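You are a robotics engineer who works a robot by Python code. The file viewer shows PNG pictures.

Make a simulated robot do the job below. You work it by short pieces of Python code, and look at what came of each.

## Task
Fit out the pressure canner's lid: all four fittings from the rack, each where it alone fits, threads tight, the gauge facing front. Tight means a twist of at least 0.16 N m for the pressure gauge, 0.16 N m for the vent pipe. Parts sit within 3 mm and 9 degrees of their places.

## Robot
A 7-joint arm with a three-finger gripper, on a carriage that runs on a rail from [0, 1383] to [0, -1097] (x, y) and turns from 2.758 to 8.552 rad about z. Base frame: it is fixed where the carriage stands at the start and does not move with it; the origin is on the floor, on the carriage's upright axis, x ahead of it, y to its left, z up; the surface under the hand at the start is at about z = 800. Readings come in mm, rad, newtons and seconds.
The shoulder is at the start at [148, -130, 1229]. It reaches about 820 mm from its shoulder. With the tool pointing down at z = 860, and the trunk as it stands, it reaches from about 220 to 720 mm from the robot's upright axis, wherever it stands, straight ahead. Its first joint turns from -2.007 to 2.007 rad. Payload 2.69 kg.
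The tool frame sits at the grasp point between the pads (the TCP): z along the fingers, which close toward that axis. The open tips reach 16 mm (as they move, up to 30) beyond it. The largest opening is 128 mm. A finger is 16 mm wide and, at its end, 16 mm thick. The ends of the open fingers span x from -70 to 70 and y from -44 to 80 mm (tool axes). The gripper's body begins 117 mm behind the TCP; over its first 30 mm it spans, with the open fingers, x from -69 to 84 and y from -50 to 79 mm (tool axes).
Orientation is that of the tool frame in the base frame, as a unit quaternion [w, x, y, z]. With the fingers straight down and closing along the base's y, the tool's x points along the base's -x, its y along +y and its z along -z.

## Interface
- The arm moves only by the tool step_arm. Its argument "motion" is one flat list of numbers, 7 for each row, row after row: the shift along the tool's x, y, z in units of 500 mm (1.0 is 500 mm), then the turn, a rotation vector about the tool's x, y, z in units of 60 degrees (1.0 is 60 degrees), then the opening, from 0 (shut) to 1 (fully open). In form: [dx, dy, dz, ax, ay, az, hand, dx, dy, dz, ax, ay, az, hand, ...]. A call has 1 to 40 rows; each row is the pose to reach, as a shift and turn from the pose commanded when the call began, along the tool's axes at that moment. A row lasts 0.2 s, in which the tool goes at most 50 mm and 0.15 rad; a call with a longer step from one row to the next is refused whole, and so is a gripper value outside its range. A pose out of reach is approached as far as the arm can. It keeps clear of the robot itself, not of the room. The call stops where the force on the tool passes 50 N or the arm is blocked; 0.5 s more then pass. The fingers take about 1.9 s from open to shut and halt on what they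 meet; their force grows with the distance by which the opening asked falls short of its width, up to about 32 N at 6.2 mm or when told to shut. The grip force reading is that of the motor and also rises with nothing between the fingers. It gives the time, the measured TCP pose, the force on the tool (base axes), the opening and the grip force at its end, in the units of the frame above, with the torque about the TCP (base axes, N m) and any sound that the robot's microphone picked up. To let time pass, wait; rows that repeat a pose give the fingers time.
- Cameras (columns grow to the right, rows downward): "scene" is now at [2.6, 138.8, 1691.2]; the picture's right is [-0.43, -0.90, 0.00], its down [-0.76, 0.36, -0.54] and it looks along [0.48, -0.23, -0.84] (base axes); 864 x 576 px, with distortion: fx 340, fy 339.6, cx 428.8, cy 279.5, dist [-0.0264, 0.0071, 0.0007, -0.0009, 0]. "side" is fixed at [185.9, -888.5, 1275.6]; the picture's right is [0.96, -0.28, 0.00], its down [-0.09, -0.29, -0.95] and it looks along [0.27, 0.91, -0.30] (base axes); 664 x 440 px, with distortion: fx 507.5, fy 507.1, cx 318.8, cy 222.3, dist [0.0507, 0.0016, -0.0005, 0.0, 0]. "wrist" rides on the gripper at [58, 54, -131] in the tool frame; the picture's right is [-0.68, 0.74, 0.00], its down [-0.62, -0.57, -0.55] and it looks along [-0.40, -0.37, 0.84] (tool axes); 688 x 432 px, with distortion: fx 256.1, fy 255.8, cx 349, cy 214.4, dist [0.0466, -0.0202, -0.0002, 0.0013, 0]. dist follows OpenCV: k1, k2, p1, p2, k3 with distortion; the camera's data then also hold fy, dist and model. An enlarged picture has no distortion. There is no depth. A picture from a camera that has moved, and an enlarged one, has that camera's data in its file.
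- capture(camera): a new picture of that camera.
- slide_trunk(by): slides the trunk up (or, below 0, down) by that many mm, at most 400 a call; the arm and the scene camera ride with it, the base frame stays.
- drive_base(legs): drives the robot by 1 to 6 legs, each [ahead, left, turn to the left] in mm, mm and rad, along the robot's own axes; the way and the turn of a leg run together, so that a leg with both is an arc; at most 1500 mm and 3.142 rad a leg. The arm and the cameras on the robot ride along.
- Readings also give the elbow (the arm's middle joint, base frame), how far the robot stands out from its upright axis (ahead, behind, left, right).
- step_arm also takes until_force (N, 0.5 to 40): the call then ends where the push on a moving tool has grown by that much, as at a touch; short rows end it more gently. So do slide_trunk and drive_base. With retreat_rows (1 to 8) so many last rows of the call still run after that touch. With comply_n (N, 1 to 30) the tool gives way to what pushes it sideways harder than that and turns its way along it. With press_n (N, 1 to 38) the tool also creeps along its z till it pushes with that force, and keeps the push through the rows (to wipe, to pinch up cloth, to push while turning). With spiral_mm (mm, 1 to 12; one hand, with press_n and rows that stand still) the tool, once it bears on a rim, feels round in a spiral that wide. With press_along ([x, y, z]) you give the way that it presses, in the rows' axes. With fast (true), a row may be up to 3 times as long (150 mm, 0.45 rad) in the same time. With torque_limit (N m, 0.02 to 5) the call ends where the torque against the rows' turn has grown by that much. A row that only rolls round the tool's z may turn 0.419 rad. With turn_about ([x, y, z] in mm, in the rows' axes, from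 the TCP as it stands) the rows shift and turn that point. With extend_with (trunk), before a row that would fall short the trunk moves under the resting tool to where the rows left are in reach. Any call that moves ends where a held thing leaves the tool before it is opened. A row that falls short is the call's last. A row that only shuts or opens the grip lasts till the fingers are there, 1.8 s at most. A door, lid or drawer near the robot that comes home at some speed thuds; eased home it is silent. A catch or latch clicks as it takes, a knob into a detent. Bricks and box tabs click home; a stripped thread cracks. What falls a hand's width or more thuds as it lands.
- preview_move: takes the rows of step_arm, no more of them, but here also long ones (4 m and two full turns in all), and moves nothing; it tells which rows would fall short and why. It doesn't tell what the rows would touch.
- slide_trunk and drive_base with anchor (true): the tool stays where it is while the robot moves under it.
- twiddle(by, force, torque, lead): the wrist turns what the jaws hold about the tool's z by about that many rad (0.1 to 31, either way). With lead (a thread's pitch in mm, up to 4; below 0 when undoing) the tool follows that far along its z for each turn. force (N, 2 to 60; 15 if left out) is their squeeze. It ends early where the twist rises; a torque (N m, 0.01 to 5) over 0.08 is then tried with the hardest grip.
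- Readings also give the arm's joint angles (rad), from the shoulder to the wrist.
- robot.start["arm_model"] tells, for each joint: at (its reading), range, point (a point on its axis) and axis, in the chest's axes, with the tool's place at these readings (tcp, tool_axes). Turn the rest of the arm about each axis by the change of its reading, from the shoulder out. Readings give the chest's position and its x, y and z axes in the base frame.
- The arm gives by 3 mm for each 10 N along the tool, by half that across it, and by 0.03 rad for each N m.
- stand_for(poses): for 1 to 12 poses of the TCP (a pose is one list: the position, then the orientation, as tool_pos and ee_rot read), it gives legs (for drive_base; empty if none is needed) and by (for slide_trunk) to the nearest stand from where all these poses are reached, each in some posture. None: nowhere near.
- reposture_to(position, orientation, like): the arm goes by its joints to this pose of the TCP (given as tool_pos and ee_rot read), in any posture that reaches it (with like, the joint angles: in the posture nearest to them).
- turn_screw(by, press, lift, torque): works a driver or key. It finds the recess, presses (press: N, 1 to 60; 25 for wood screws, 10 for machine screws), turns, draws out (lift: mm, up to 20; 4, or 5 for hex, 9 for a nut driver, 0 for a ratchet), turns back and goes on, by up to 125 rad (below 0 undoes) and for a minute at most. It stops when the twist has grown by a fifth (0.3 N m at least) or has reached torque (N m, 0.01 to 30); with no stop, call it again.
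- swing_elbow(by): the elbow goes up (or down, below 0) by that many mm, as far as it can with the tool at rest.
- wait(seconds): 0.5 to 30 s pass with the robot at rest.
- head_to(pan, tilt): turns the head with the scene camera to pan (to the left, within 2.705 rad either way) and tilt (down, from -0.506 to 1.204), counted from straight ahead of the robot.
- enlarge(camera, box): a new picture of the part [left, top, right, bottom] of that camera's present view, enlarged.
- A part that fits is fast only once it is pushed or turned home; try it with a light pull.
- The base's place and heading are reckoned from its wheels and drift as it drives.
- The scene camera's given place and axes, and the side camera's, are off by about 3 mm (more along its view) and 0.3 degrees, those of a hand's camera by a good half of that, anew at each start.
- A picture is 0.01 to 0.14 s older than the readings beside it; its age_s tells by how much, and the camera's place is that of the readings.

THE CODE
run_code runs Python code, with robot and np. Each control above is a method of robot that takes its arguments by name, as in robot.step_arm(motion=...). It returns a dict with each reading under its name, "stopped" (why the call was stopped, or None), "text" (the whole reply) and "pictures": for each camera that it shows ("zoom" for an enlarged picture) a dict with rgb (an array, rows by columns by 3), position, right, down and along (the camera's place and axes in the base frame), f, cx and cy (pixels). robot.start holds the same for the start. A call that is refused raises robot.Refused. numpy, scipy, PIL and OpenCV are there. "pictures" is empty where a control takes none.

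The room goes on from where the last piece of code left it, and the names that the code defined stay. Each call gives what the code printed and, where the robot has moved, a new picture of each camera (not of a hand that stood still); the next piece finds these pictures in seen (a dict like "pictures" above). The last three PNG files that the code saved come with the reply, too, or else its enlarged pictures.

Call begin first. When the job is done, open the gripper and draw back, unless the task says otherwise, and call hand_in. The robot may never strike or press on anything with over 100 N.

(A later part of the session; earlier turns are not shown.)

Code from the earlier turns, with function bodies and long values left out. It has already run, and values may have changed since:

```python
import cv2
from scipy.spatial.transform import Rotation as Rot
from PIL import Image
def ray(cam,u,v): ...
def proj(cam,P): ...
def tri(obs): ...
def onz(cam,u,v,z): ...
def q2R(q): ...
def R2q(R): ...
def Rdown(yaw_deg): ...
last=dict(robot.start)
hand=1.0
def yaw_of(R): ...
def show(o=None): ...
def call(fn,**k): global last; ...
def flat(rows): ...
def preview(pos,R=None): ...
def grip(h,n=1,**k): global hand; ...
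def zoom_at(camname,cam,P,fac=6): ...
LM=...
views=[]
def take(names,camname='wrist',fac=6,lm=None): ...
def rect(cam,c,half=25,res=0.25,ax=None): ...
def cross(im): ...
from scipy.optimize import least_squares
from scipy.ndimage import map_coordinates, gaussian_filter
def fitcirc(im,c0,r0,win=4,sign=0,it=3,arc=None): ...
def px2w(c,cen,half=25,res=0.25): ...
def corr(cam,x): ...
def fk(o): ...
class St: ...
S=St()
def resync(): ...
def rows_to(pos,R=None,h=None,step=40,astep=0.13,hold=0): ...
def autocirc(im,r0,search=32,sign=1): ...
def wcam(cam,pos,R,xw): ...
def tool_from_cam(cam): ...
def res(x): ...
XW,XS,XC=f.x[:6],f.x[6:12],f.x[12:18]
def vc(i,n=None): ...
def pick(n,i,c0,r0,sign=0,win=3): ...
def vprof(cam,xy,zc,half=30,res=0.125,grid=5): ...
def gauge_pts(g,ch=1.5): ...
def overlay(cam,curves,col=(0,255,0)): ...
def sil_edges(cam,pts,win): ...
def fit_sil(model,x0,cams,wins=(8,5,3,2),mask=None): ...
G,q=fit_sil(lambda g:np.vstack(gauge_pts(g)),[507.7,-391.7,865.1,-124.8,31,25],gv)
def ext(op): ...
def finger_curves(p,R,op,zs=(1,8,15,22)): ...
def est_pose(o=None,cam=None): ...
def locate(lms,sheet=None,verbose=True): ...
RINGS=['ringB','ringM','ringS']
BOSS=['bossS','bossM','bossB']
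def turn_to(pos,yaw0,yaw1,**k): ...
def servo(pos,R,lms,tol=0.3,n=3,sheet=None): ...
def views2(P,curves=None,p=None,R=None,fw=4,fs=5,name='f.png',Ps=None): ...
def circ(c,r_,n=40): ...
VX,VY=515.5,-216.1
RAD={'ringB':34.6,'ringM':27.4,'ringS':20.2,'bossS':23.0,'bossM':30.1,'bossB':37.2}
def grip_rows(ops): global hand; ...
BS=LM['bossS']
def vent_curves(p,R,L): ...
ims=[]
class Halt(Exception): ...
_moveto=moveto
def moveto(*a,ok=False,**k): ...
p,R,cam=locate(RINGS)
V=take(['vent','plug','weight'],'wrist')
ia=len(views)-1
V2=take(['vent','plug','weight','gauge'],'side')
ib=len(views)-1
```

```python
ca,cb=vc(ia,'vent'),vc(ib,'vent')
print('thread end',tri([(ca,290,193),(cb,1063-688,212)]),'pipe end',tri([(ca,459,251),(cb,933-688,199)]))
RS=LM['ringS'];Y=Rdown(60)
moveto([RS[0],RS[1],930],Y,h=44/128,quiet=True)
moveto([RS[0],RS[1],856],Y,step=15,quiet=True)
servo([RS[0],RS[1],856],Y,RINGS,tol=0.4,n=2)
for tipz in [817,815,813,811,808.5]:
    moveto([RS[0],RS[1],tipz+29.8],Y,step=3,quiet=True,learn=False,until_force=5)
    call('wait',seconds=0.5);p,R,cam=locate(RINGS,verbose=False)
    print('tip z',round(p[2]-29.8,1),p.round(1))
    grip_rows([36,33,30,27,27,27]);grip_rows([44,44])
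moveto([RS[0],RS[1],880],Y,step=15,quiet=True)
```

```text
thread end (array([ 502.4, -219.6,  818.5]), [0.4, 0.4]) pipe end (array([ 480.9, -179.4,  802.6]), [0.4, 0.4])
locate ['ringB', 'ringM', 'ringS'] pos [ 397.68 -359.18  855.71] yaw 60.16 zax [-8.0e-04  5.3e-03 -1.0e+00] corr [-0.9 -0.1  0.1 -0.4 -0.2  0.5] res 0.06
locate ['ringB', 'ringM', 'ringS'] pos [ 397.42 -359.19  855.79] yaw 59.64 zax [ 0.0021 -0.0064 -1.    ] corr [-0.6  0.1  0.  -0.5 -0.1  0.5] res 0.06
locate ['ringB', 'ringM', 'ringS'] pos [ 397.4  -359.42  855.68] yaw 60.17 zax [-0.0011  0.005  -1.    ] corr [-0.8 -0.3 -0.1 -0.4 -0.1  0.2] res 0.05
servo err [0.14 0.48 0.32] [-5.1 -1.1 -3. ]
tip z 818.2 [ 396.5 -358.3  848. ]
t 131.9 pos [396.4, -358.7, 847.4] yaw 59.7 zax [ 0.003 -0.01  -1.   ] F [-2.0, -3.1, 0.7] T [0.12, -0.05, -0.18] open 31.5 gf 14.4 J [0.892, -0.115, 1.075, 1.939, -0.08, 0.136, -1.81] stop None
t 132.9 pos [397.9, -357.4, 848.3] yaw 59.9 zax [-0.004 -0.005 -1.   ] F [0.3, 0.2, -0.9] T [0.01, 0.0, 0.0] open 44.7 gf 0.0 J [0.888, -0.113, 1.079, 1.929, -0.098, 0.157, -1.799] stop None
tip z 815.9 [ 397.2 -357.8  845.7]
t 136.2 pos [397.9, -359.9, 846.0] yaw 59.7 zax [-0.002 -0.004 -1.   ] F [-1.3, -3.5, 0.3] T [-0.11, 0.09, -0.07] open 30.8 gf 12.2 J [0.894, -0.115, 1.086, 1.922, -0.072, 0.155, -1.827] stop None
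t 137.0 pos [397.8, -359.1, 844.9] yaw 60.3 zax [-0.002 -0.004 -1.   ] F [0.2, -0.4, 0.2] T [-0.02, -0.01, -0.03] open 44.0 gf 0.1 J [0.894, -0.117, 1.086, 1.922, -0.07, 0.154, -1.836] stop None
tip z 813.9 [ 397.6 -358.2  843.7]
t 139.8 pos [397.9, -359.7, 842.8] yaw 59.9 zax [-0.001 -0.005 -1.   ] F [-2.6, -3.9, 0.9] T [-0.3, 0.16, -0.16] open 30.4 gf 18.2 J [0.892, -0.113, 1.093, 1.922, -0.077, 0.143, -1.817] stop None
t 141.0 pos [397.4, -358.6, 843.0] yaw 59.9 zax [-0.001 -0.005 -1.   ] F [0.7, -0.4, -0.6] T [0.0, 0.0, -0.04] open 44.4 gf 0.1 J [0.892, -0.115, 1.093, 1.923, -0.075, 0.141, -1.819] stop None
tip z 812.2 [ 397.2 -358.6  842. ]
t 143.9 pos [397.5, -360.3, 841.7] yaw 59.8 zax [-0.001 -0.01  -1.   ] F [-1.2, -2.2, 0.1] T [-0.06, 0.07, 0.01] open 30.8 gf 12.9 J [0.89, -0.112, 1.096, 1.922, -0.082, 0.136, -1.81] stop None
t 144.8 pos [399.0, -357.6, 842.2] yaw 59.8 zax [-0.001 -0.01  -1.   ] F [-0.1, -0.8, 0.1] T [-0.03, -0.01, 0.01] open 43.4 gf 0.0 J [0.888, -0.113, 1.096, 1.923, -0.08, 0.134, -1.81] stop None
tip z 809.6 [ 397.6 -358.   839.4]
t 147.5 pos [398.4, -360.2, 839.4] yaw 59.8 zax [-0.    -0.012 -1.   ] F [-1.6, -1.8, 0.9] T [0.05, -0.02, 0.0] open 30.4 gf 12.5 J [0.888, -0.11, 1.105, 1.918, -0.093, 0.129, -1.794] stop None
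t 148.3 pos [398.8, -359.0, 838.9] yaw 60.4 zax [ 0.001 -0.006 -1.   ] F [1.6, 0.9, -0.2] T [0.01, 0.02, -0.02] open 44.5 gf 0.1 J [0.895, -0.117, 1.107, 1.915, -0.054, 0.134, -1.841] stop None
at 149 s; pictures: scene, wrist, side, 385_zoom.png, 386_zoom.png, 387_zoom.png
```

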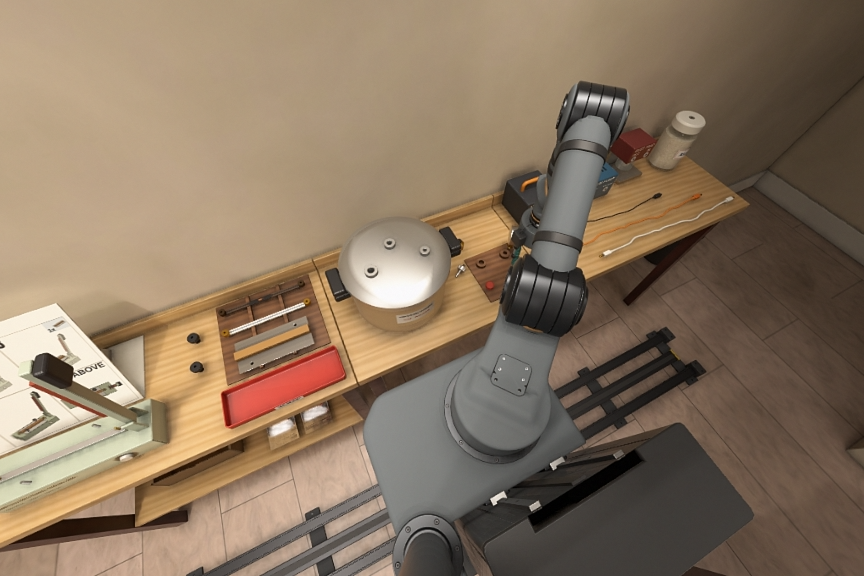

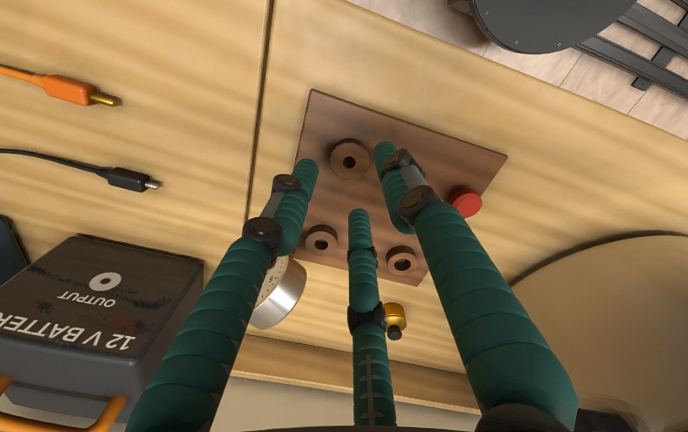

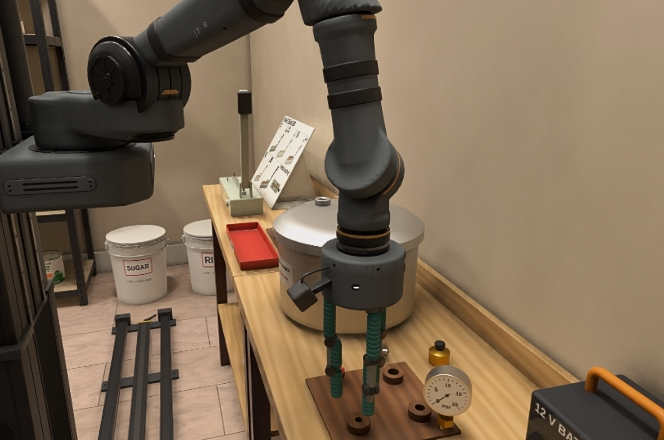

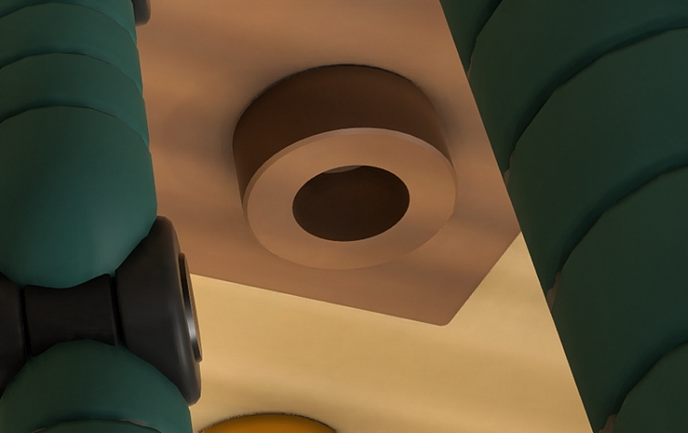

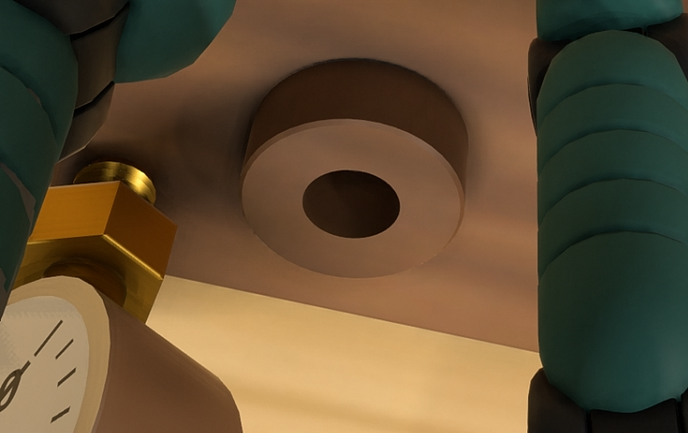

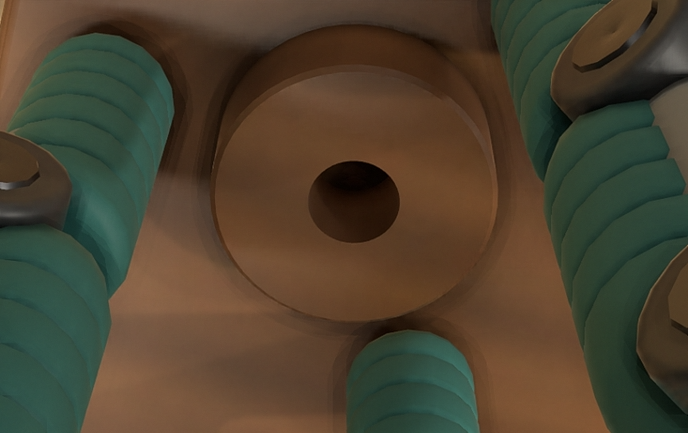

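```python
moveto([RS[0],RS[1],850],Y,step=10,quiet=True,learn=False)
moveto([RS[0],RS[1],840],Y,step=3,quiet=True,learn=False,until_force=5)
def sample(n=5):
    A=[]
    for i in range(n):
        o=call('wait',seconds=0.5);A.append(o['ft_force']+o['wrist_torque']+[o['opening'],o['gripper_force']])
    print(np.array(A));return np.array(A)
np.set_printoptions(suppress=True,linewidth=160)
sample(3)
for op in [29,25,0]:
    grip_rows([36,33,30,op,op,op] if op==29 else [op,op,op]);sample(5)
print(last['text'])
grip_rows([44,44]);sample(3)
moveto([RS[0],RS[1],880],Y,step=15,quiet=True)
Image.fromarray(np.zeros((8,8,3),np.uint8)).save('f.png')
```

```text
[[-0.2  -0.4   0.2   0.    0.01 -0.02 44.5   0.1 ]
 [ 0.5   0.2  -0.1  -0.01 -0.02  0.   44.5   0.2 ]
 [ 0.    0.3  -0.3   0.01  0.02  0.   44.5   0.1 ]]
t 155.1 pos [398.8, -359.0, 840.0] yaw 59.8 zax [ 0.003 -0.005 -1.   ] F [-2.1, -2.0, 0.3] T [-0.03, -0.02, -0.01] open 30.9 gf 9.2 J [0.892, -0.113, 1.1, 1.918, -0.059, 0.136, -1.833] stop None
[[-1.7  -2.   -1.   -0.04  0.01 -0.01 30.3   8.9 ]
 [-0.9  -2.2  -0.3   0.    0.02  0.02 30.3   9.2 ]
 [-1.2  -3.2   0.9   0.02  0.03  0.   30.3   8.6 ]
 [-1.3  -3.1  -1.1  -0.1   0.   -0.02 30.3   9.2 ]
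 [-1.8  -3.   -0.7   0.    0.04 -0.01 30.3   9.3 ]]
t 158.6 pos [398.8, -359.0, 840.0] yaw 59.8 zax [ 0.002 -0.008 -1.   ] F [-0.3, -2.1, 0.0] T [0.15, 0.18, -0.01] open 30.3 gf 27.6 J [0.892, -0.113, 1.1, 1.918, -0.065, 0.136, -1.827] stop None
[[-1.3  -1.9  -0.1  -0.21 -0.11  0.   30.3  27.1 ]
 [-0.1  -2.7   0.4   0.23 -0.23  0.   30.3  27.3 ]
 [-1.   -1.1   0.3  -0.41 -0.15 -0.01 30.3  27.4 ]
 [-1.7  -4.   -0.4   0.31  0.25 -0.05 30.3  27.1 ]
 [-1.1  -2.1   0.   -0.55  0.06 -0.12 30.3  27.5 ]]
t 161.9 pos [398.8, -359.0, 840.0] yaw 59.7 zax [ 0.001 -0.009 -1.   ] F [-1.3, -3.2, 0.0] T [0.1, -0.29, -0.06] open 30.3 gf 27.5 J [0.888, -0.11, 1.1, 1.918, -0.082, 0.134, -1.808] stop None
[[-0.6  -1.7   0.7  -0.04  0.44 -0.04 30.3  26.8 ]
 [-2.5  -2.3   0.7  -0.5  -0.01 -0.08 30.3  27.1 ]
 [-3.5  -2.4   0.4  -0.18 -0.11 -0.05 30.3  27.1 ]
 [-1.5  -1.9   2.5   0.27 -0.09  0.13 30.3  27.3 ]
 [-0.7  -0.6   0.3  -0.55  0.15 -0.12 30.3  28.  ]]
clock: 164.5
tool_pos: [398.8, -359.0, 840.1]
ee_rot: [-0.002, -0.498, 0.867, -0.004]
ft_force: [-0.7, -0.6, 0.3]
mean force: [-1.53, -2.63, 0.02]
wrist_torque: [-0.55, 0.15, -0.12]
opening: 30.3
gripper_force: 28.0
joint angles: [0.888, -0.108, 1.1, 1.92, -0.082, 0.131, -1.806]
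elbow: [351.3, -316.5, 1349.3]
trunk travel left (down, up): [-866.0, 124.0]
robot x, y, heading: [-0.3, -0.3, 0.001]
stands out: [466.0, 218.0, 1593.0, 1307.0]
chest position: [0.8, -0.1, 1249.4]
chest axes: [[1.0, 0.0, 0.0002], [0.0, 1.0, 0.0003], [-0.0002, -0.0003, 1.0]]
head pan, tilt: [-0.447, 1.004]
t 165.3 pos [398.8, -358.7, 840.5] yaw 60.0 zax [ 0.002  0.001 -1.   ] F [0.0, -0.8, -0.2] T [0.0, 0.01, -0.01] open 44.2 gf 0.1 J [0.897, -0.117, 1.101, 1.913, -0.03, 0.145, -1.869] stop None
[[-0.3  -1.   -0.1  -0.04 -0.01  0.   44.2   0.  ]
 [-0.1   0.9  -0.8  -0.01  0.02  0.   44.2   0.2 ]
 [-0.3   0.1  -0.4  -0.01  0.01 -0.01 44.2   0.  ]]
at 168 s; pictures: scene, wrist, side, f.png
```

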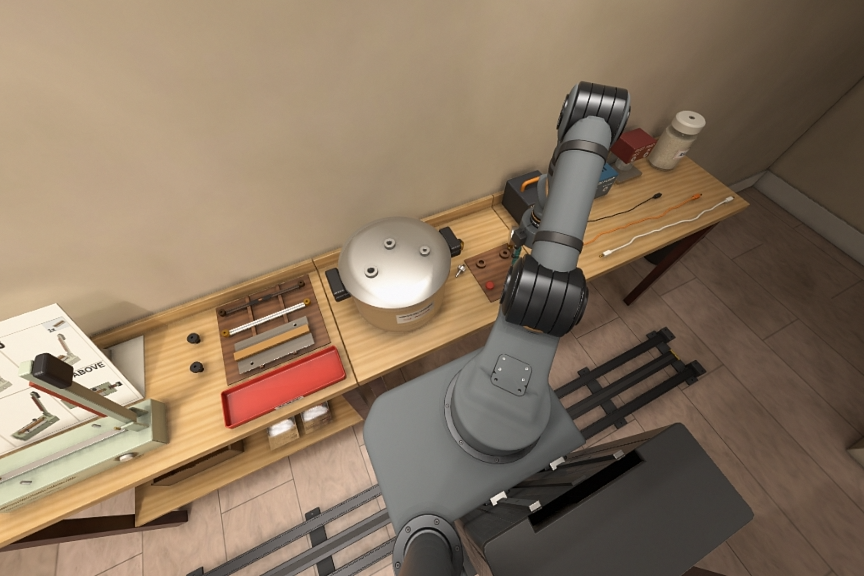

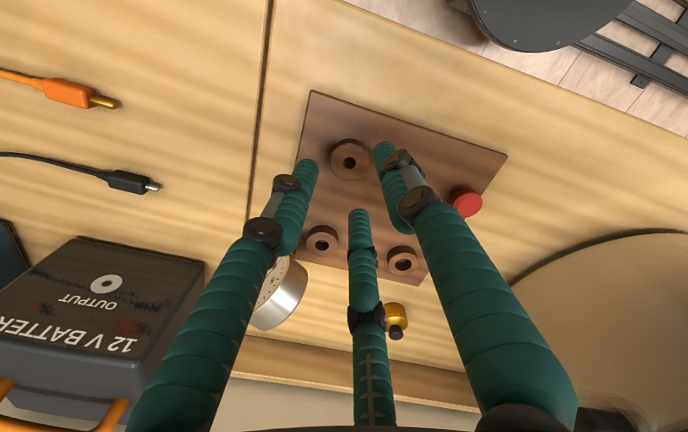

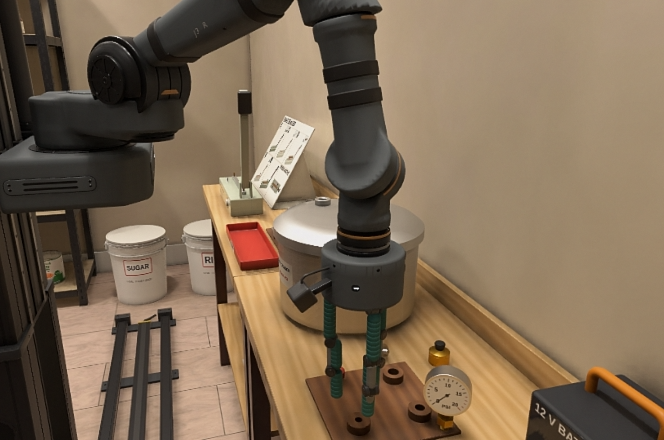

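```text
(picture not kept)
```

```python
moveto([RS[0],RS[1],930],Y,step=25,quiet=True)
o=call('slide_trunk',by=-100,anchor=True);show();resync()
PL=LM['plug'];Y=Rdown(90)
moveto([PL[0],PL[1],930],Y,h=40/128)
moveto([PL[0],PL[1],870],Y,step=15)
p,R,cam=servo([PL[0],PL[1],870],Y,RINGS,tol=0.5,n=2,sheet='h.png')
cw,cs=views2(PL+[0,0,5],[circ(PL+[0,0,0.5],8.4),circ(PL+[0,0,-2.5],12.35),circ(PL+[0,0,-11.4],12.35)],p,R,fs=5)
```

```text
t 171.0 pos [396.5, -358.2, 931.3] yaw 59.8 zax [ 0.001 -0.002 -1.   ] F [0.3, -1.1, 0.8] T [-0.03, 0.0, 0.04] open 44.2 gf 0.0 J [0.911, -0.141, 0.524, 2.011, -0.18, 0.703, -1.998] stop None
  err [ 2.4  1.3 -1.8] [-3.  3.  1.] fk-cmd [ 2.1 -0.2 -1.6] [-4.  2.  3.]
t 172.6 pos [405.1, -250.4, 928.2] yaw 90.1 zax [-0.003 -0.003 -1.   ] F [0.1, 0.1, -0.9] T [-0.01, -0.03, 0.02] open 39.7 gf 0.0 J [0.826, -0.314, 0.389, 2.304, -0.143, 0.52, -2.208] stop None
  err [ 1.1 -0.1  0.2] [ 3.  6. -3.] fk-cmd [ 0.5 -0.9  0.1] [-0.  6. -1.]
t 173.8 pos [403.8, -251.8, 870.2] yaw 89.8 zax [-0.006  0.003 -1.   ] F [-0.3, 0.2, 0.6] T [0.0, 0.04, -0.02] open 39.7 gf 0.1 J [0.829, -0.311, 0.59, 2.33, -0.08, 0.262, -2.14] stop None
locate ['ringB', 'ringM', 'ringS'] pos [ 402.83 -251.48  871.3 ] yaw 90.07 zax [-0.0029 -0.0005 -1.    ] corr [-0.9  0.3  0.  -0.2  0.3  0.3] res 0.05
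locate ['ringB', 'ringM', 'ringS'] pos [ 402.08 -251.8   868.66] yaw 90.10 zax [ 0.004  -0.0003 -1.    ] corr [-0.2  0.1  0.2 -0.  -0.1 -0. ] res 0.01
locate ['ringB', 'ringM', 'ringS'] pos [ 402.94 -252.25  869.8 ] yaw 90.12 zax [ 0.0034 -0.     -1.    ] corr [-0.1  0.2 -0.2  0.1  0.2 -0.3] res 0.03
servo err [-0.24  0.55  0.2 ] [ 0.   3.4 -2.2]
at 177 s; pictures: scene, wrist, side, h.png, f.png
```

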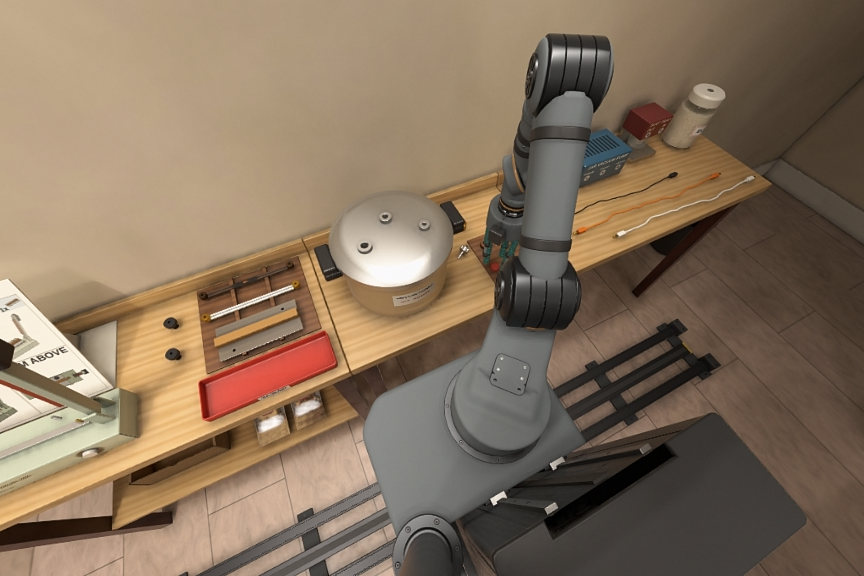

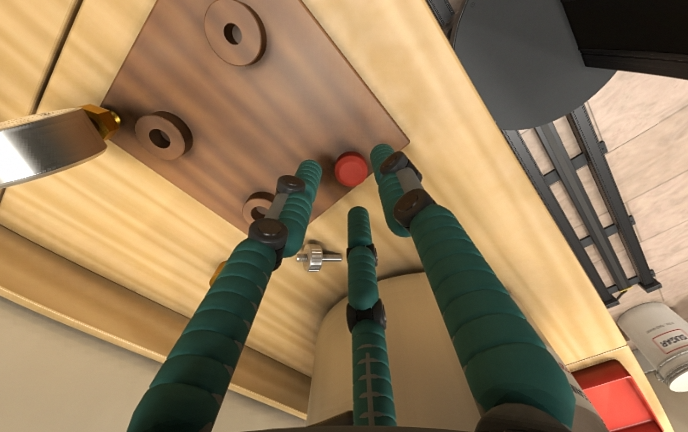

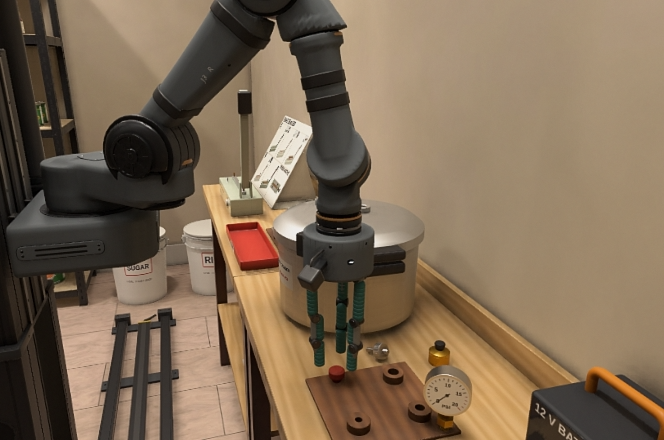

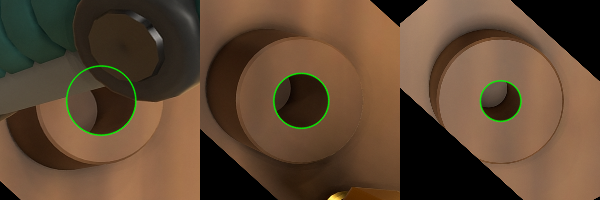

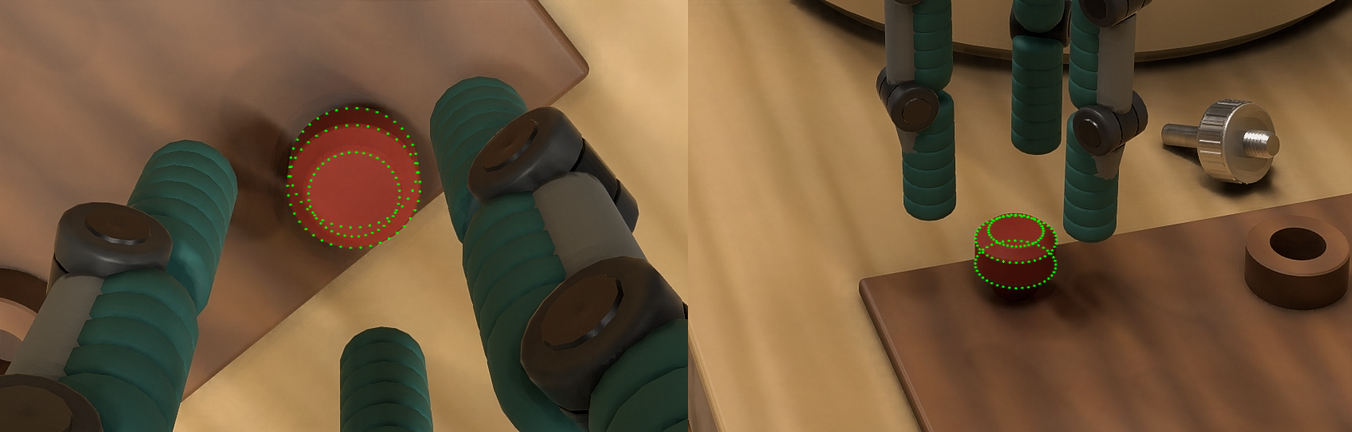

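```python
moveto([PL[0],PL[1],843.5],Y,step=5,quiet=True,learn=False,until_force=5)
call('wait',seconds=0.5);p,R,cam=locate(RINGS)
grip_rows([34,30,27,25,22.3,22.3,22.3]);
pg=p.copy();Lplug=p[2]-806.0
moveto(S.p+[0,0,20],None,step=5,learn=False)
def plug_curves(p,R,L): return [p+R.apply(circ([0,0,L-z],r_,24)) for z,r_ in [(20,8.4),(17,12.35),(8,12.35),(0,7)]]
ims=[]
for k in range(2):
    call('wait',seconds=0.6 if k==0 else 6);show();p,R,cam=locate(RINGS)
    views2(p+R.apply([0,0,25]),plug_curves(p,R,Lplug),p,R,fw=6,fs=6,name='f.png');ims.append(np.array(Image.open('f.png')))
Image.fromarray(np.vstack(ims)).save('f.png')
```

```text
locate ['ringB', 'ringM', 'ringS'] pos [ 402.56 -251.18  844.45] yaw 89.64 zax [-0.0046  0.004  -1.    ] corr [ 0.7 -0.7  0.2 -0.1 -0.6 -1. ] res 0.07
t 181.3 pos [401.3, -251.2, 844.6] yaw 89.7 zax [-0.006  0.003 -1.   ] F [-0.6, 0.5, -0.4] T [0.01, -0.01, -0.04] open 25.1 gf 9.2 J [0.833, -0.312, 0.688, 2.321, -0.035, 0.161, -2.131] stop None
  err [ 1.5  0.7 -0.2] [ 3.  6. -6.] fk-cmd [ 1.2 -0.7 -0.6] [ 4.  5. -6.]
t 182.6 pos [404.2, -251.0, 863.3] yaw 89.7 zax [-0.006  0.003 -1.   ] F [0.4, 0.3, 0.1] T [0.06, -0.01, -0.02] open 25.1 gf 8.8 J [0.831, -0.312, 0.618, 2.325, -0.056, 0.237, -2.147] stop None
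t 183.2 pos [404.0, -250.9, 863.4] yaw 89.7 zax [-0.006  0.003 -1.   ] F [0.5, -0.7, -0.1] T [0.01, 0.0, -0.02] open 25.1 gf 9.0 J [0.831, -0.312, 0.618, 2.325, -0.056, 0.237, -2.147] stop None
locate ['ringB', 'ringM', 'ringS'] pos [ 403.19 -250.58  863.6 ] yaw 89.65 zax [-0.005  0.004 -1.   ] corr [-0.6  0.3  0.1 -0.   0.1 -0.1] res 0.03
t 189.2 pos [404.1, -250.9, 863.4] yaw 89.7 zax [-0.006  0.003 -1.   ] F [0.2, 0.6, -0.3] T [0.04, 0.0, 0.02] open 25.1 gf 8.7 J [0.831, -0.312, 0.618, 2.325, -0.056, 0.237, -2.147] stop None
locate ['ringB', 'ringM', 'ringS'] pos [ 403.21 -250.59  863.59] yaw 89.64 zax [-0.0051  0.004  -1.    ] corr [-0.7  0.3  0.1  0.   0.1 -0.1] res 0.03
at 189 s; pictures: scene, wrist, side, f.png
```

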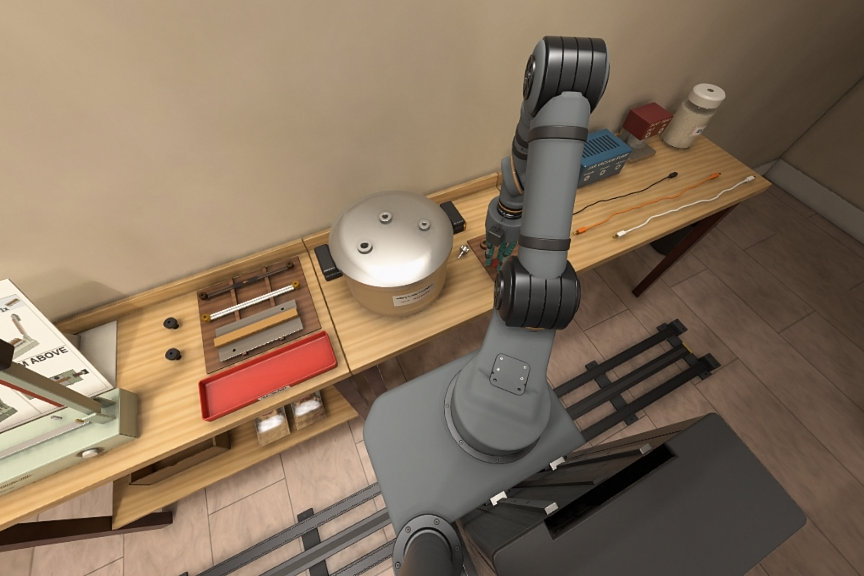

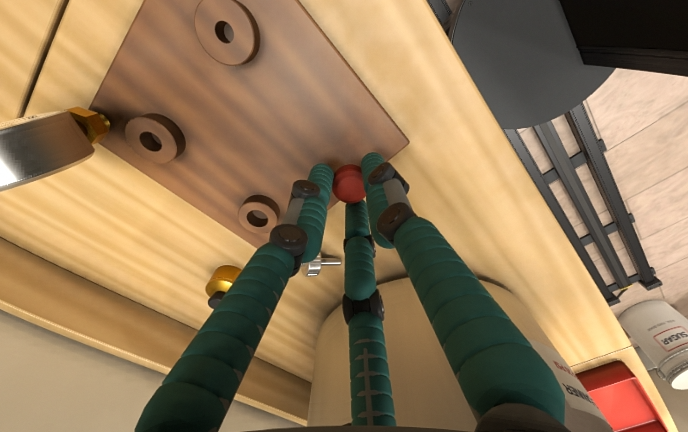

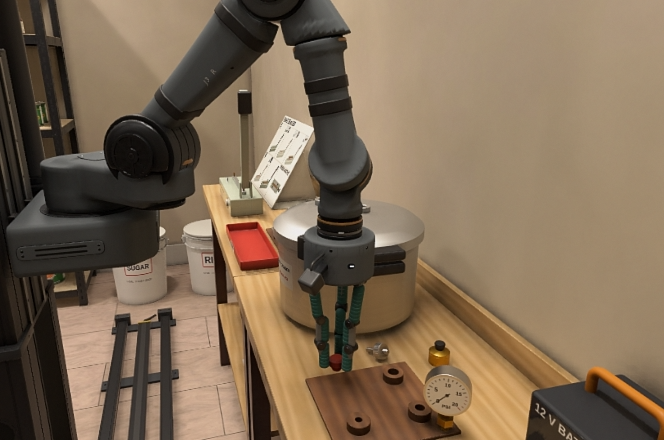

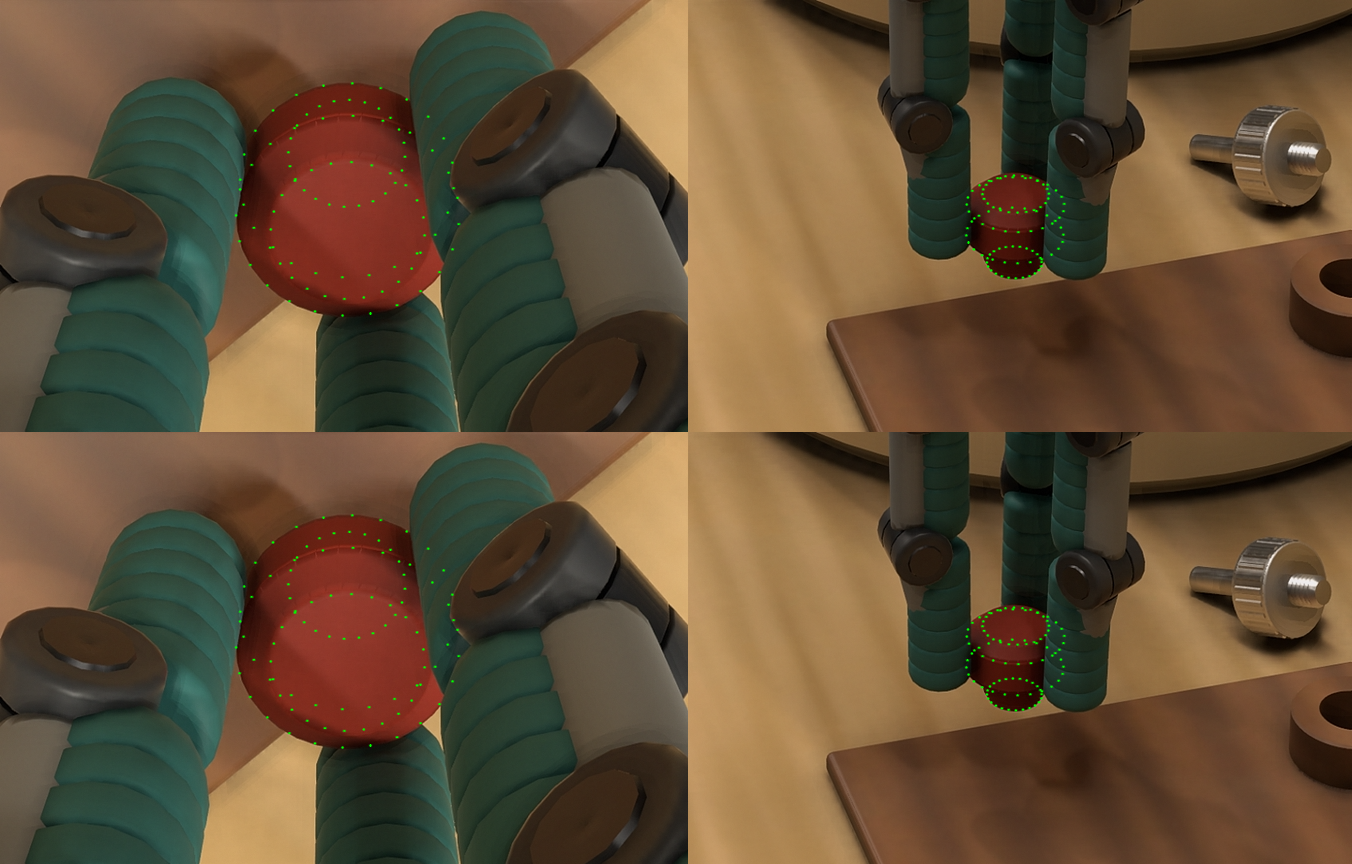

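```python
BB=LM['bossB']
moveto([PL[0],PL[1],1085],Rdown(60),step=20,quiet=True)
moveto([450,-100,1085],Rdown(20),step=20,quiet=True)
moveto([BB[0],BB[1],1085],Rdown(-25),step=20,quiet=True)
moveto([BB[0],BB[1],1052],Rdown(-25),step=8)
p,R,cam=servo([BB[0],BB[1],1052],Rdown(-25),BOSS,tol=0.4,n=3,sheet='h.png')
cw,cs=views2(p+R.apply([0,0,35]),plug_curves(p,R,Lplug)+[circ(BB,9.2)],p,R,fw=5,fs=6)
```

```text
err [ 2.9 -0.  -0.6] [ 5.  3. -1.] fk-cmd [ 2.7 -1.1 -1.2] [ 3.  2. -0.]
t 198.1 pos [480.6, 69.8, 1051.4] yaw -25.1 zax [-0.003  0.005 -1.   ] F [0.2, -0.3, 0.2] T [-0.01, 0.0, 0.01] open 25.1 gf 8.9 J [-0.171, 0.014, 0.077, 2.098, -0.304, 1.134, 0.283] stop None
locate ['bossB'] pos [ 479.62   70.2  1052.33] yaw -25.00 zax [-0.0011  0.0031 -1.    ] corr [-0.2 -0.4  0.1 -0.2  0.1  0. ] res 0.01
locate [] pos [ 477.78   70.3  1052.21] yaw -24.97 zax [-0.0045 -0.0038 -1.    ] corr [0. 0. 0. 0. 0. 0.] 
locate [] pos [ 477.63   70.14 1051.23] yaw -25.00 zax [-0.0014  0.0036 -1.    ] corr [0. 0. 0. 0. 0. 0.] 
locate [] pos [ 478.25   68.95 1052.64] yaw -25.00 zax [ 0.0073  0.0005 -1.    ] corr [0. 0. 0. 0. 0. 0.] 
servo err [-0.52  0.88 -0.64] [-0.5  7.3 -0.1]
at 202 s; pictures: scene, wrist, side, h.png, f.png
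```

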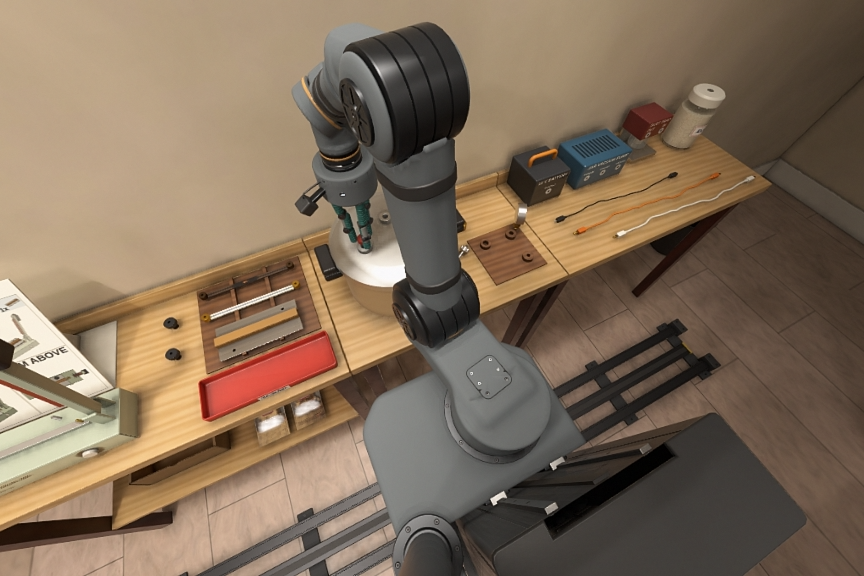

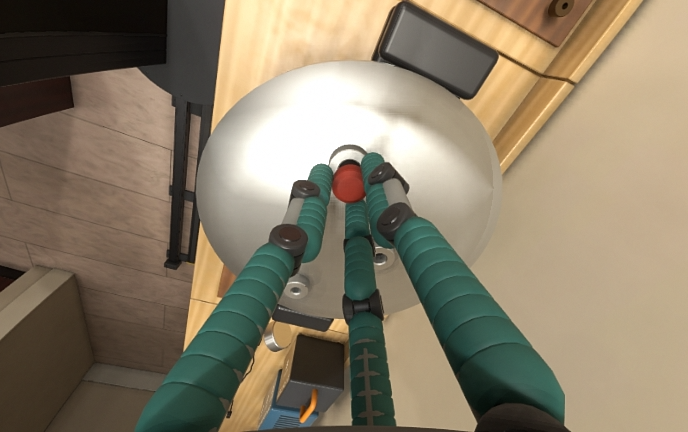

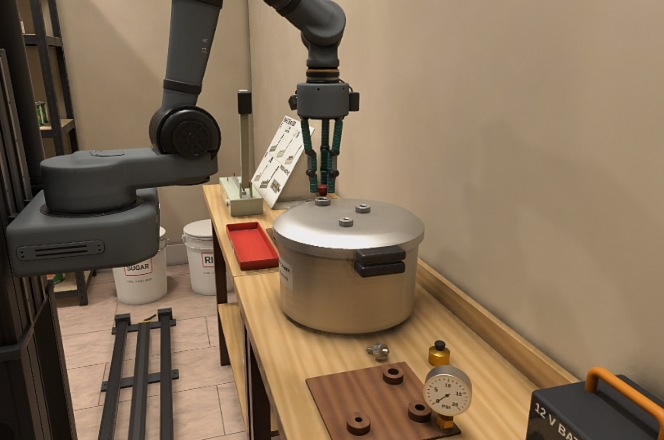

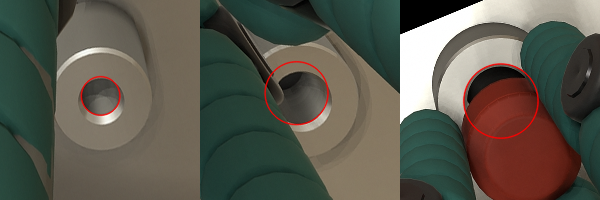

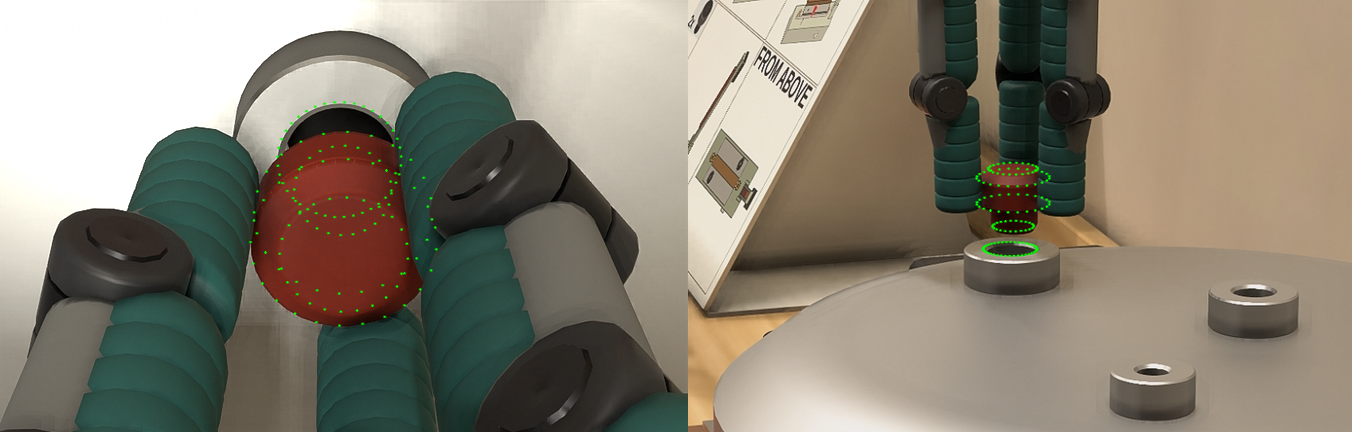

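```python
def fixcirc(im,r0,search=10):
    f_=im.astype(float)
    bad=((f_[...,1]>f_[...,0]+4)|(f_[...,0]>f_[...,1]*1.9+10)|(f_.sum(2)<3)).astype(np.uint8)
    bad=cv2.morphologyEx(bad,cv2.MORPH_OPEN,np.ones((3,3),np.uint8));bad=cv2.dilate(bad,np.ones((7,7),np.uint8))
    g=gaussian_filter(f_.sum(2),0.7);gy,gx=np.gradient(g);gx[bad>0]=0;gy[bad>0]=0
    n=im.shape[0];th=np.linspace(0,2*np.pi,90,endpoint=False)
    def score(CX,CY):
        X=CX[...,None]+r0*np.cos(th);Y=CY[...,None]+r0*np.sin(th)
        a=map_coordinates(gx,[Y,X],order=1);b=map_coordinates(gy,[Y,X],order=1)
        s=np.abs(a*np.cos(th)+b*np.sin(th));t=np.abs(-a*np.sin(th)+b*np.cos(th))
        return np.tanh(np.maximum(s-2*t,0)/20).mean(-1)
    cs=np.arange(-search,search+.1,0.5)+n/2-0.5;CX,CY=np.meshgrid(cs,cs);s=score(CX,CY);j=np.unravel_index(s.argmax(),s.shape)
    c=(CX[j],CY[j]);d=np.arange(-.6,.61,.1);CX,CY=np.meshgrid(d+c[0],d+c[1]);s=score(CX,CY);j=np.unravel_index(s.argmax(),s.shape)
    return np.array([CX[j],CY[j]]),s[j]
def locate(lms,sheet=None,verbose=True):
    cam=robot.capture(camera='wrist')['pictures']['wrist']
    p,R=est_pose(last,cam);O=[];ims=[]
    for n in lms:
        z=zoom_at('wrist',cam,LM[n])
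        if z is None: continue
        c=wcam(z,p,R,XW);im=rect(c,LM[n])
        cc,q=fixcirc(im,RAD[n]);good=q>0.2
        cv2.circle(im,(int(cc[0]*16),int(cc[1]*16)),int(RAD[n]*16),(0,255,0) if good else (255,0,0),1,cv2.LINE_AA,4);cv2.putText(im,'%.2f'%q,(2,12),0,0.4,(255,255,0));ims.append(im)
        if good: O.append((z,n,proj(c,px2w(cc,LM[n]))[0],q))
    def rs(e):
        out=list(e[:3]/0.5)+list(e[3:]/1.5)
        for z,n,uv,q in O:
            c=wcam(z,p+e[:3],Rot.from_rotvec(e[3:]*1e-3)*R,XW);d=np.dot(LM[n]-c['position'],c['along'])
            out+=list((proj(c,LM[n])[0]-uv)*d/c['f']/(0.1/q))
        return np.array(out)
    ff=least_squares(rs,np.zeros(6),loss='soft_l1',f_scale=1.5);e=ff.x
    p2=p+e[:3];R2=Rot.from_rotvec(e[3:]*1e-3)*R
    if verbose: print('locate',[(o[1],round(o[3],2)) for o in O],'pos',p2.round(2),'yaw %.2f'%yaw_of(R2),'zax',R2.as_matrix()[:,2].round(4),'corr',e.round(1),'res %.1f'%np.abs(ff.fun[6:]).max() if O else '')
    if sheet and ims: Image.fromarray(np.hstack(ims)).save(sheet)
    return p2,R2,cam
def shift(d,step=3,**k):
    k.setdefault('quiet',True)
    return moveto(S.p+np.array(d,float),None,step=step,learn=False,**k)
def servo_pt(pt_tool,target,lms,tol=0.35,n=3,sheet=None,gain=0.8,usez=False):
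    for i in range(n+1):
        call('wait',seconds=0.6)
        p,R,cam=locate(lms,sheet)
        e=np.array(target,float)-(p+R.apply(pt_tool))
        if not usez: e[2]=0
        print('  point err',e.round(2))
        if (np.linalg.norm(e[:2])<tol and abs(e[2])<0.7) or i==n: break
        shift(e*gain)
    return p,R,cam
p,R,cam=servo_pt([0,0,Lplug],BB,BOSS,sheet='h.png')
o=shift([0,0,-(p[2]-Lplug-1006)-8.5],step=1.5,until_force=4,quiet=False)
call('wait',seconds=0.6);show();p,R,cam=locate(BOSS);print('foot z',p[2]-Lplug)
cw,cs=views2(p+R.apply([0,0,35]),[],p,R,fw=5,fs=6)
```

```text
locate [('bossS', np.float64(0.86)), ('bossM', np.float64(0.64)), ('bossB', np.float64(0.36))] pos [ 478.01   69.18 1052.44] yaw -25.03 zax [ 0.007   0.0004 -1.    ] corr [-0.2  0.2 -0.2 -0.1  0.2 -0.6] res 1.4
  point err [-0.55  0.63  0.  ]
locate [('bossS', np.float64(0.88)), ('bossM', np.float64(0.67)), ('bossB', np.float64(0.29))] pos [ 476.88   69.9  1053.59] yaw -24.99 zax [ 0.0078  0.0003 -1.    ] corr [ 0.4 -0.1  0.  -0.5 -0.1  0.6] res 1.3
  point err [ 0.55 -0.09  0.  ]
locate [('bossS', np.float64(0.89)), ('bossM', np.float64(0.67)), ('bossB', np.float64(0.3))] pos [ 476.9    69.92 1053.65] yaw -25.00 zax [ 0.0077  0.     -1.    ] corr [ 0.4  0.   0.1 -0.7  0.   0.5] res 1.7
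  point err [ 0.53 -0.1   0.  ]
locate [('bossS', np.float64(0.89)), ('bossM', np.float64(0.64)), ('bossB', np.float64(0.34))] pos [ 478.     69.39 1052.46] yaw -25.01 zax [ 0.0074  0.0005 -1.    ] corr [-0.4  0.9 -0.2 -0.5  0.5 -0.3] res 2.3
  point err [-0.55  0.41  0.  ]
clock: 208.6
tool_pos: [477.2, 69.6, 1043.6]
ee_rot: [0.003, 0.216, 0.976, 0.002]
ft_force: [0.2, -0.1, 0.0]
wrist_torque: [0.01, 0.0, -0.02]
opening: 25.1
gripper_force: 8.9
joint angles: [-0.176, 0.019, 0.077, 2.138, -0.29, 1.077, 0.304]
elbow: [269.6, 36.2, 1436.3]
joints allow a turn about the tool's z of: [2.967, -3.491]
trunk travel left (down, up): [-768.0, 222.0]
robot x, y, heading: [-0.3, -0.3, 0.001]
stands out: [549.0, 219.0, 1593.0, 1307.0]
chest position: [0.3, -0.8, 1150.6]
chest axes: [[1.0, -0.0001, 0.0], [0.0001, 1.0, -0.0001], [0.0, 0.0001, 1.0]]
head pan, tilt: [-0.447, 1.004]
stopped in row 9: the force on the tool changed by as much as was asked; the commanded pose now lies on the row's line, as far along as the tool got
t 208.6 pos [477.2, 69.6, 1043.6] yaw -25.0 zax [ 0.007  0.003 -1.   ] F [0.2, -0.1, 0.0] T [0.01, 0.0, -0.02] open 25.1 gf 8.9 J [-0.176, 0.019, 0.077, 2.138, -0.29, 1.077, 0.304] stop stopped in row 9: the force on the tool changed by as much as was asked; the commanded pose now lies on the row's line, as far along as the tool got
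t 209.2 pos [477.3, 69.5, 1043.7] yaw -25.0 zax [ 0.005  0.005 -1.   ] F [-1.4, 2.7, -0.2] T [0.07, 0.0, 0.0] open 25.1 gf 8.6 J [-0.175, 0.019, 0.077, 2.136, -0.288, 1.079, 0.3] stop None
locate [('bossS', np.float64(0.86)), ('bossM', np.float64(0.7))] pos [ 477.46   69.64 1043.65] yaw -24.95 zax [ 0.005   0.0034 -1.    ] corr [-0.1 -0.2 -0.2  0.1  0.1  0.1] res 0.5
foot z 1005.2015141294152
at 209 s; pictures: scene, wrist, side, h.png, f.png
```

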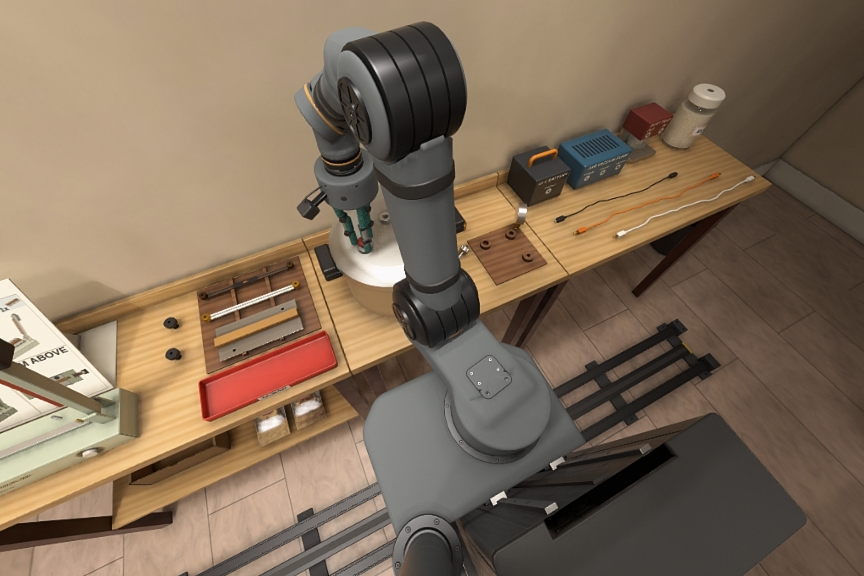

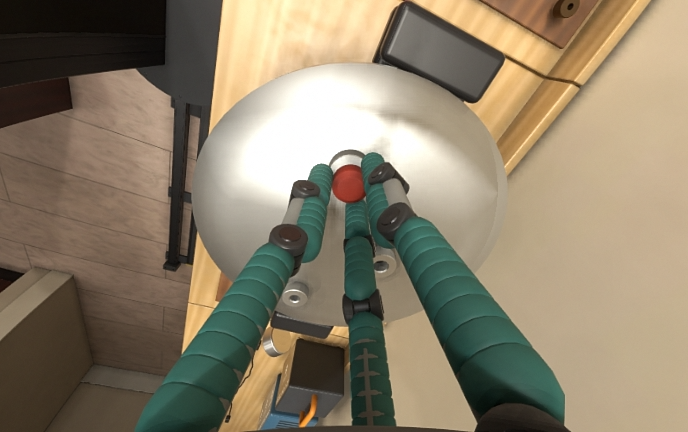

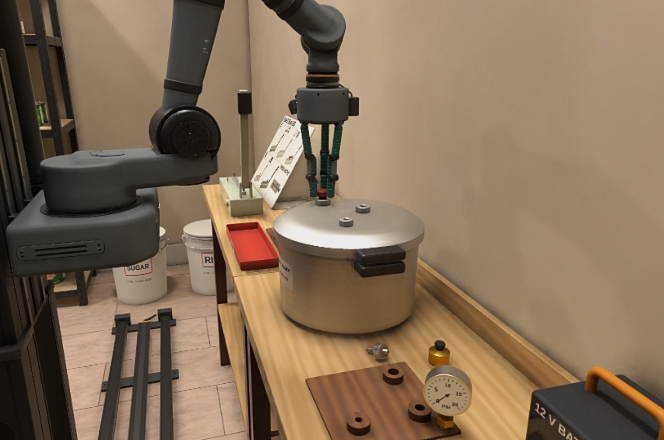

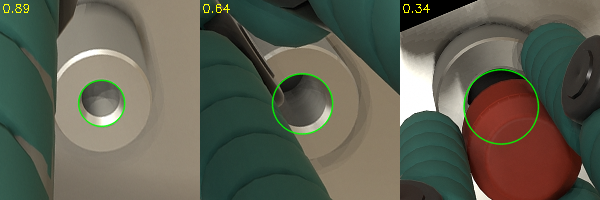

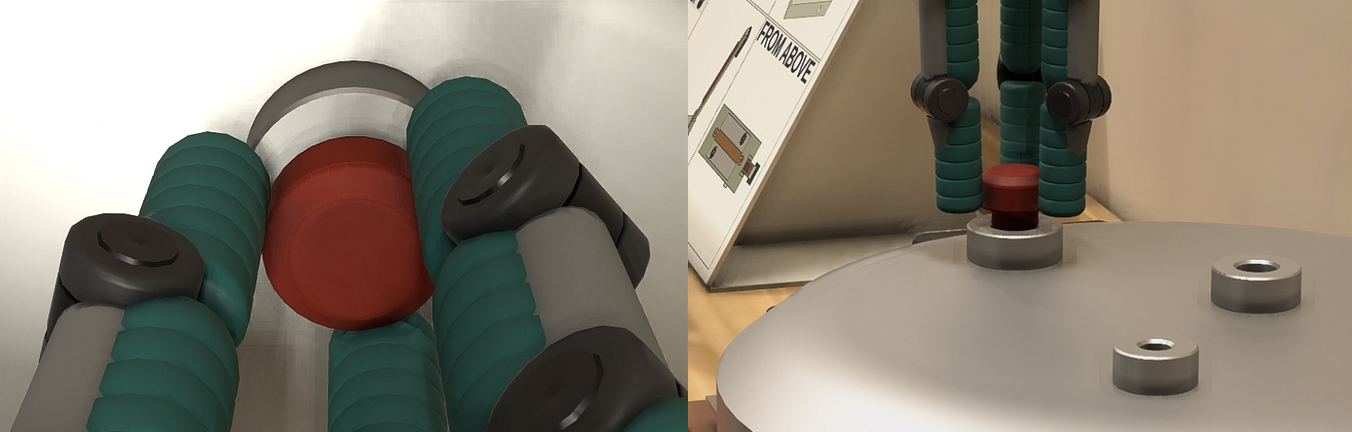

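```python
def mf():
    o=call('wait',seconds=0.6)
    l=[x for x in o['text'].split('\n') if x.startswith('mean force')]
    print('   ',l,'T',o['wrist_torque'],'pos',o['tool_pos'],'open',o['opening'],o['gripper_force'])
    return np.array(o['mean force']) if 'mean force' in o else np.array(o['ft_force'])
def short(o):
    print([l for l in o['text'].split('\n') if l.startswith(('heard','stopped','mean')) or ':' not in l])
def moveto(pos,R=None,h=None,step=40,astep=0.13,hold=1,quiet=False,learn=False,ok=False,**k):
    global hand
    rows=rows_to(pos,R,h,step,astep,hold)
    assert len(rows)<=40,len(rows)
    if h is not None: hand=h
    o=call('step_arm',motion=flat(rows),**k)
    if 'heard' in o['text'] or o['stopped']: short(o)
    if o['stopped']:
        resync()
        if not ok and 'as much as was asked' not in o['stopped'] and 'torque_limit' not in k: show(o);raise Halt(o['stopped'])
    else:
        S.p=np.array(pos,float);S.R=R if R is not None else S.R
        if 'press_n' in k: resync()
        elif learn:
            S.p=S.p+(np.array(o['tool_pos'])-S.p)*0.3;S.R=Rot.from_rotvec((q2R(o['ee_rot'])*S.R.inv()).as_rotvec()*0.3)*S.R
    if not quiet: show(o)
    return o
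shift([-0.2,0.4,0]);mf()
for k in range(4):
    o=shift([0,0,-2],step=1,until_force=7);F=mf()
    p,R,cam=locate(BOSS,verbose=False);print('foot z',round(p[2]-Lplug,2),p.round(2))
    if F[2]>6: break
cw,cs=views2(p+R.apply([0,0,35]),plug_curves(p,R,Lplug),p,R,fw=5,fs=6)
```

```text
['mean force: [-0.14, 0.38, 0.23]'] T [0.06, 0.01, 0.02] pos [477.2, 69.6, 1043.7] open 25.1 8.7
    ['mean force: [-0.36, 0.19, 4.35]'] T [0.01, -0.02, 0.03] pos [477.2, 69.6, 1043.2] open 25.1 8.9
foot z 1004.56 [ 477.38   69.7  1043.  ]
    ['mean force: [-0.61, -0.12, 7.28]'] T [-0.01, -0.01, 0.02] pos [478.4, 70.0, 1041.9] open 25.1 8.8
foot z 1003.1 [ 477.41   69.69 1041.54]
at 213 s; pictures: scene, wrist, side, f.png
```

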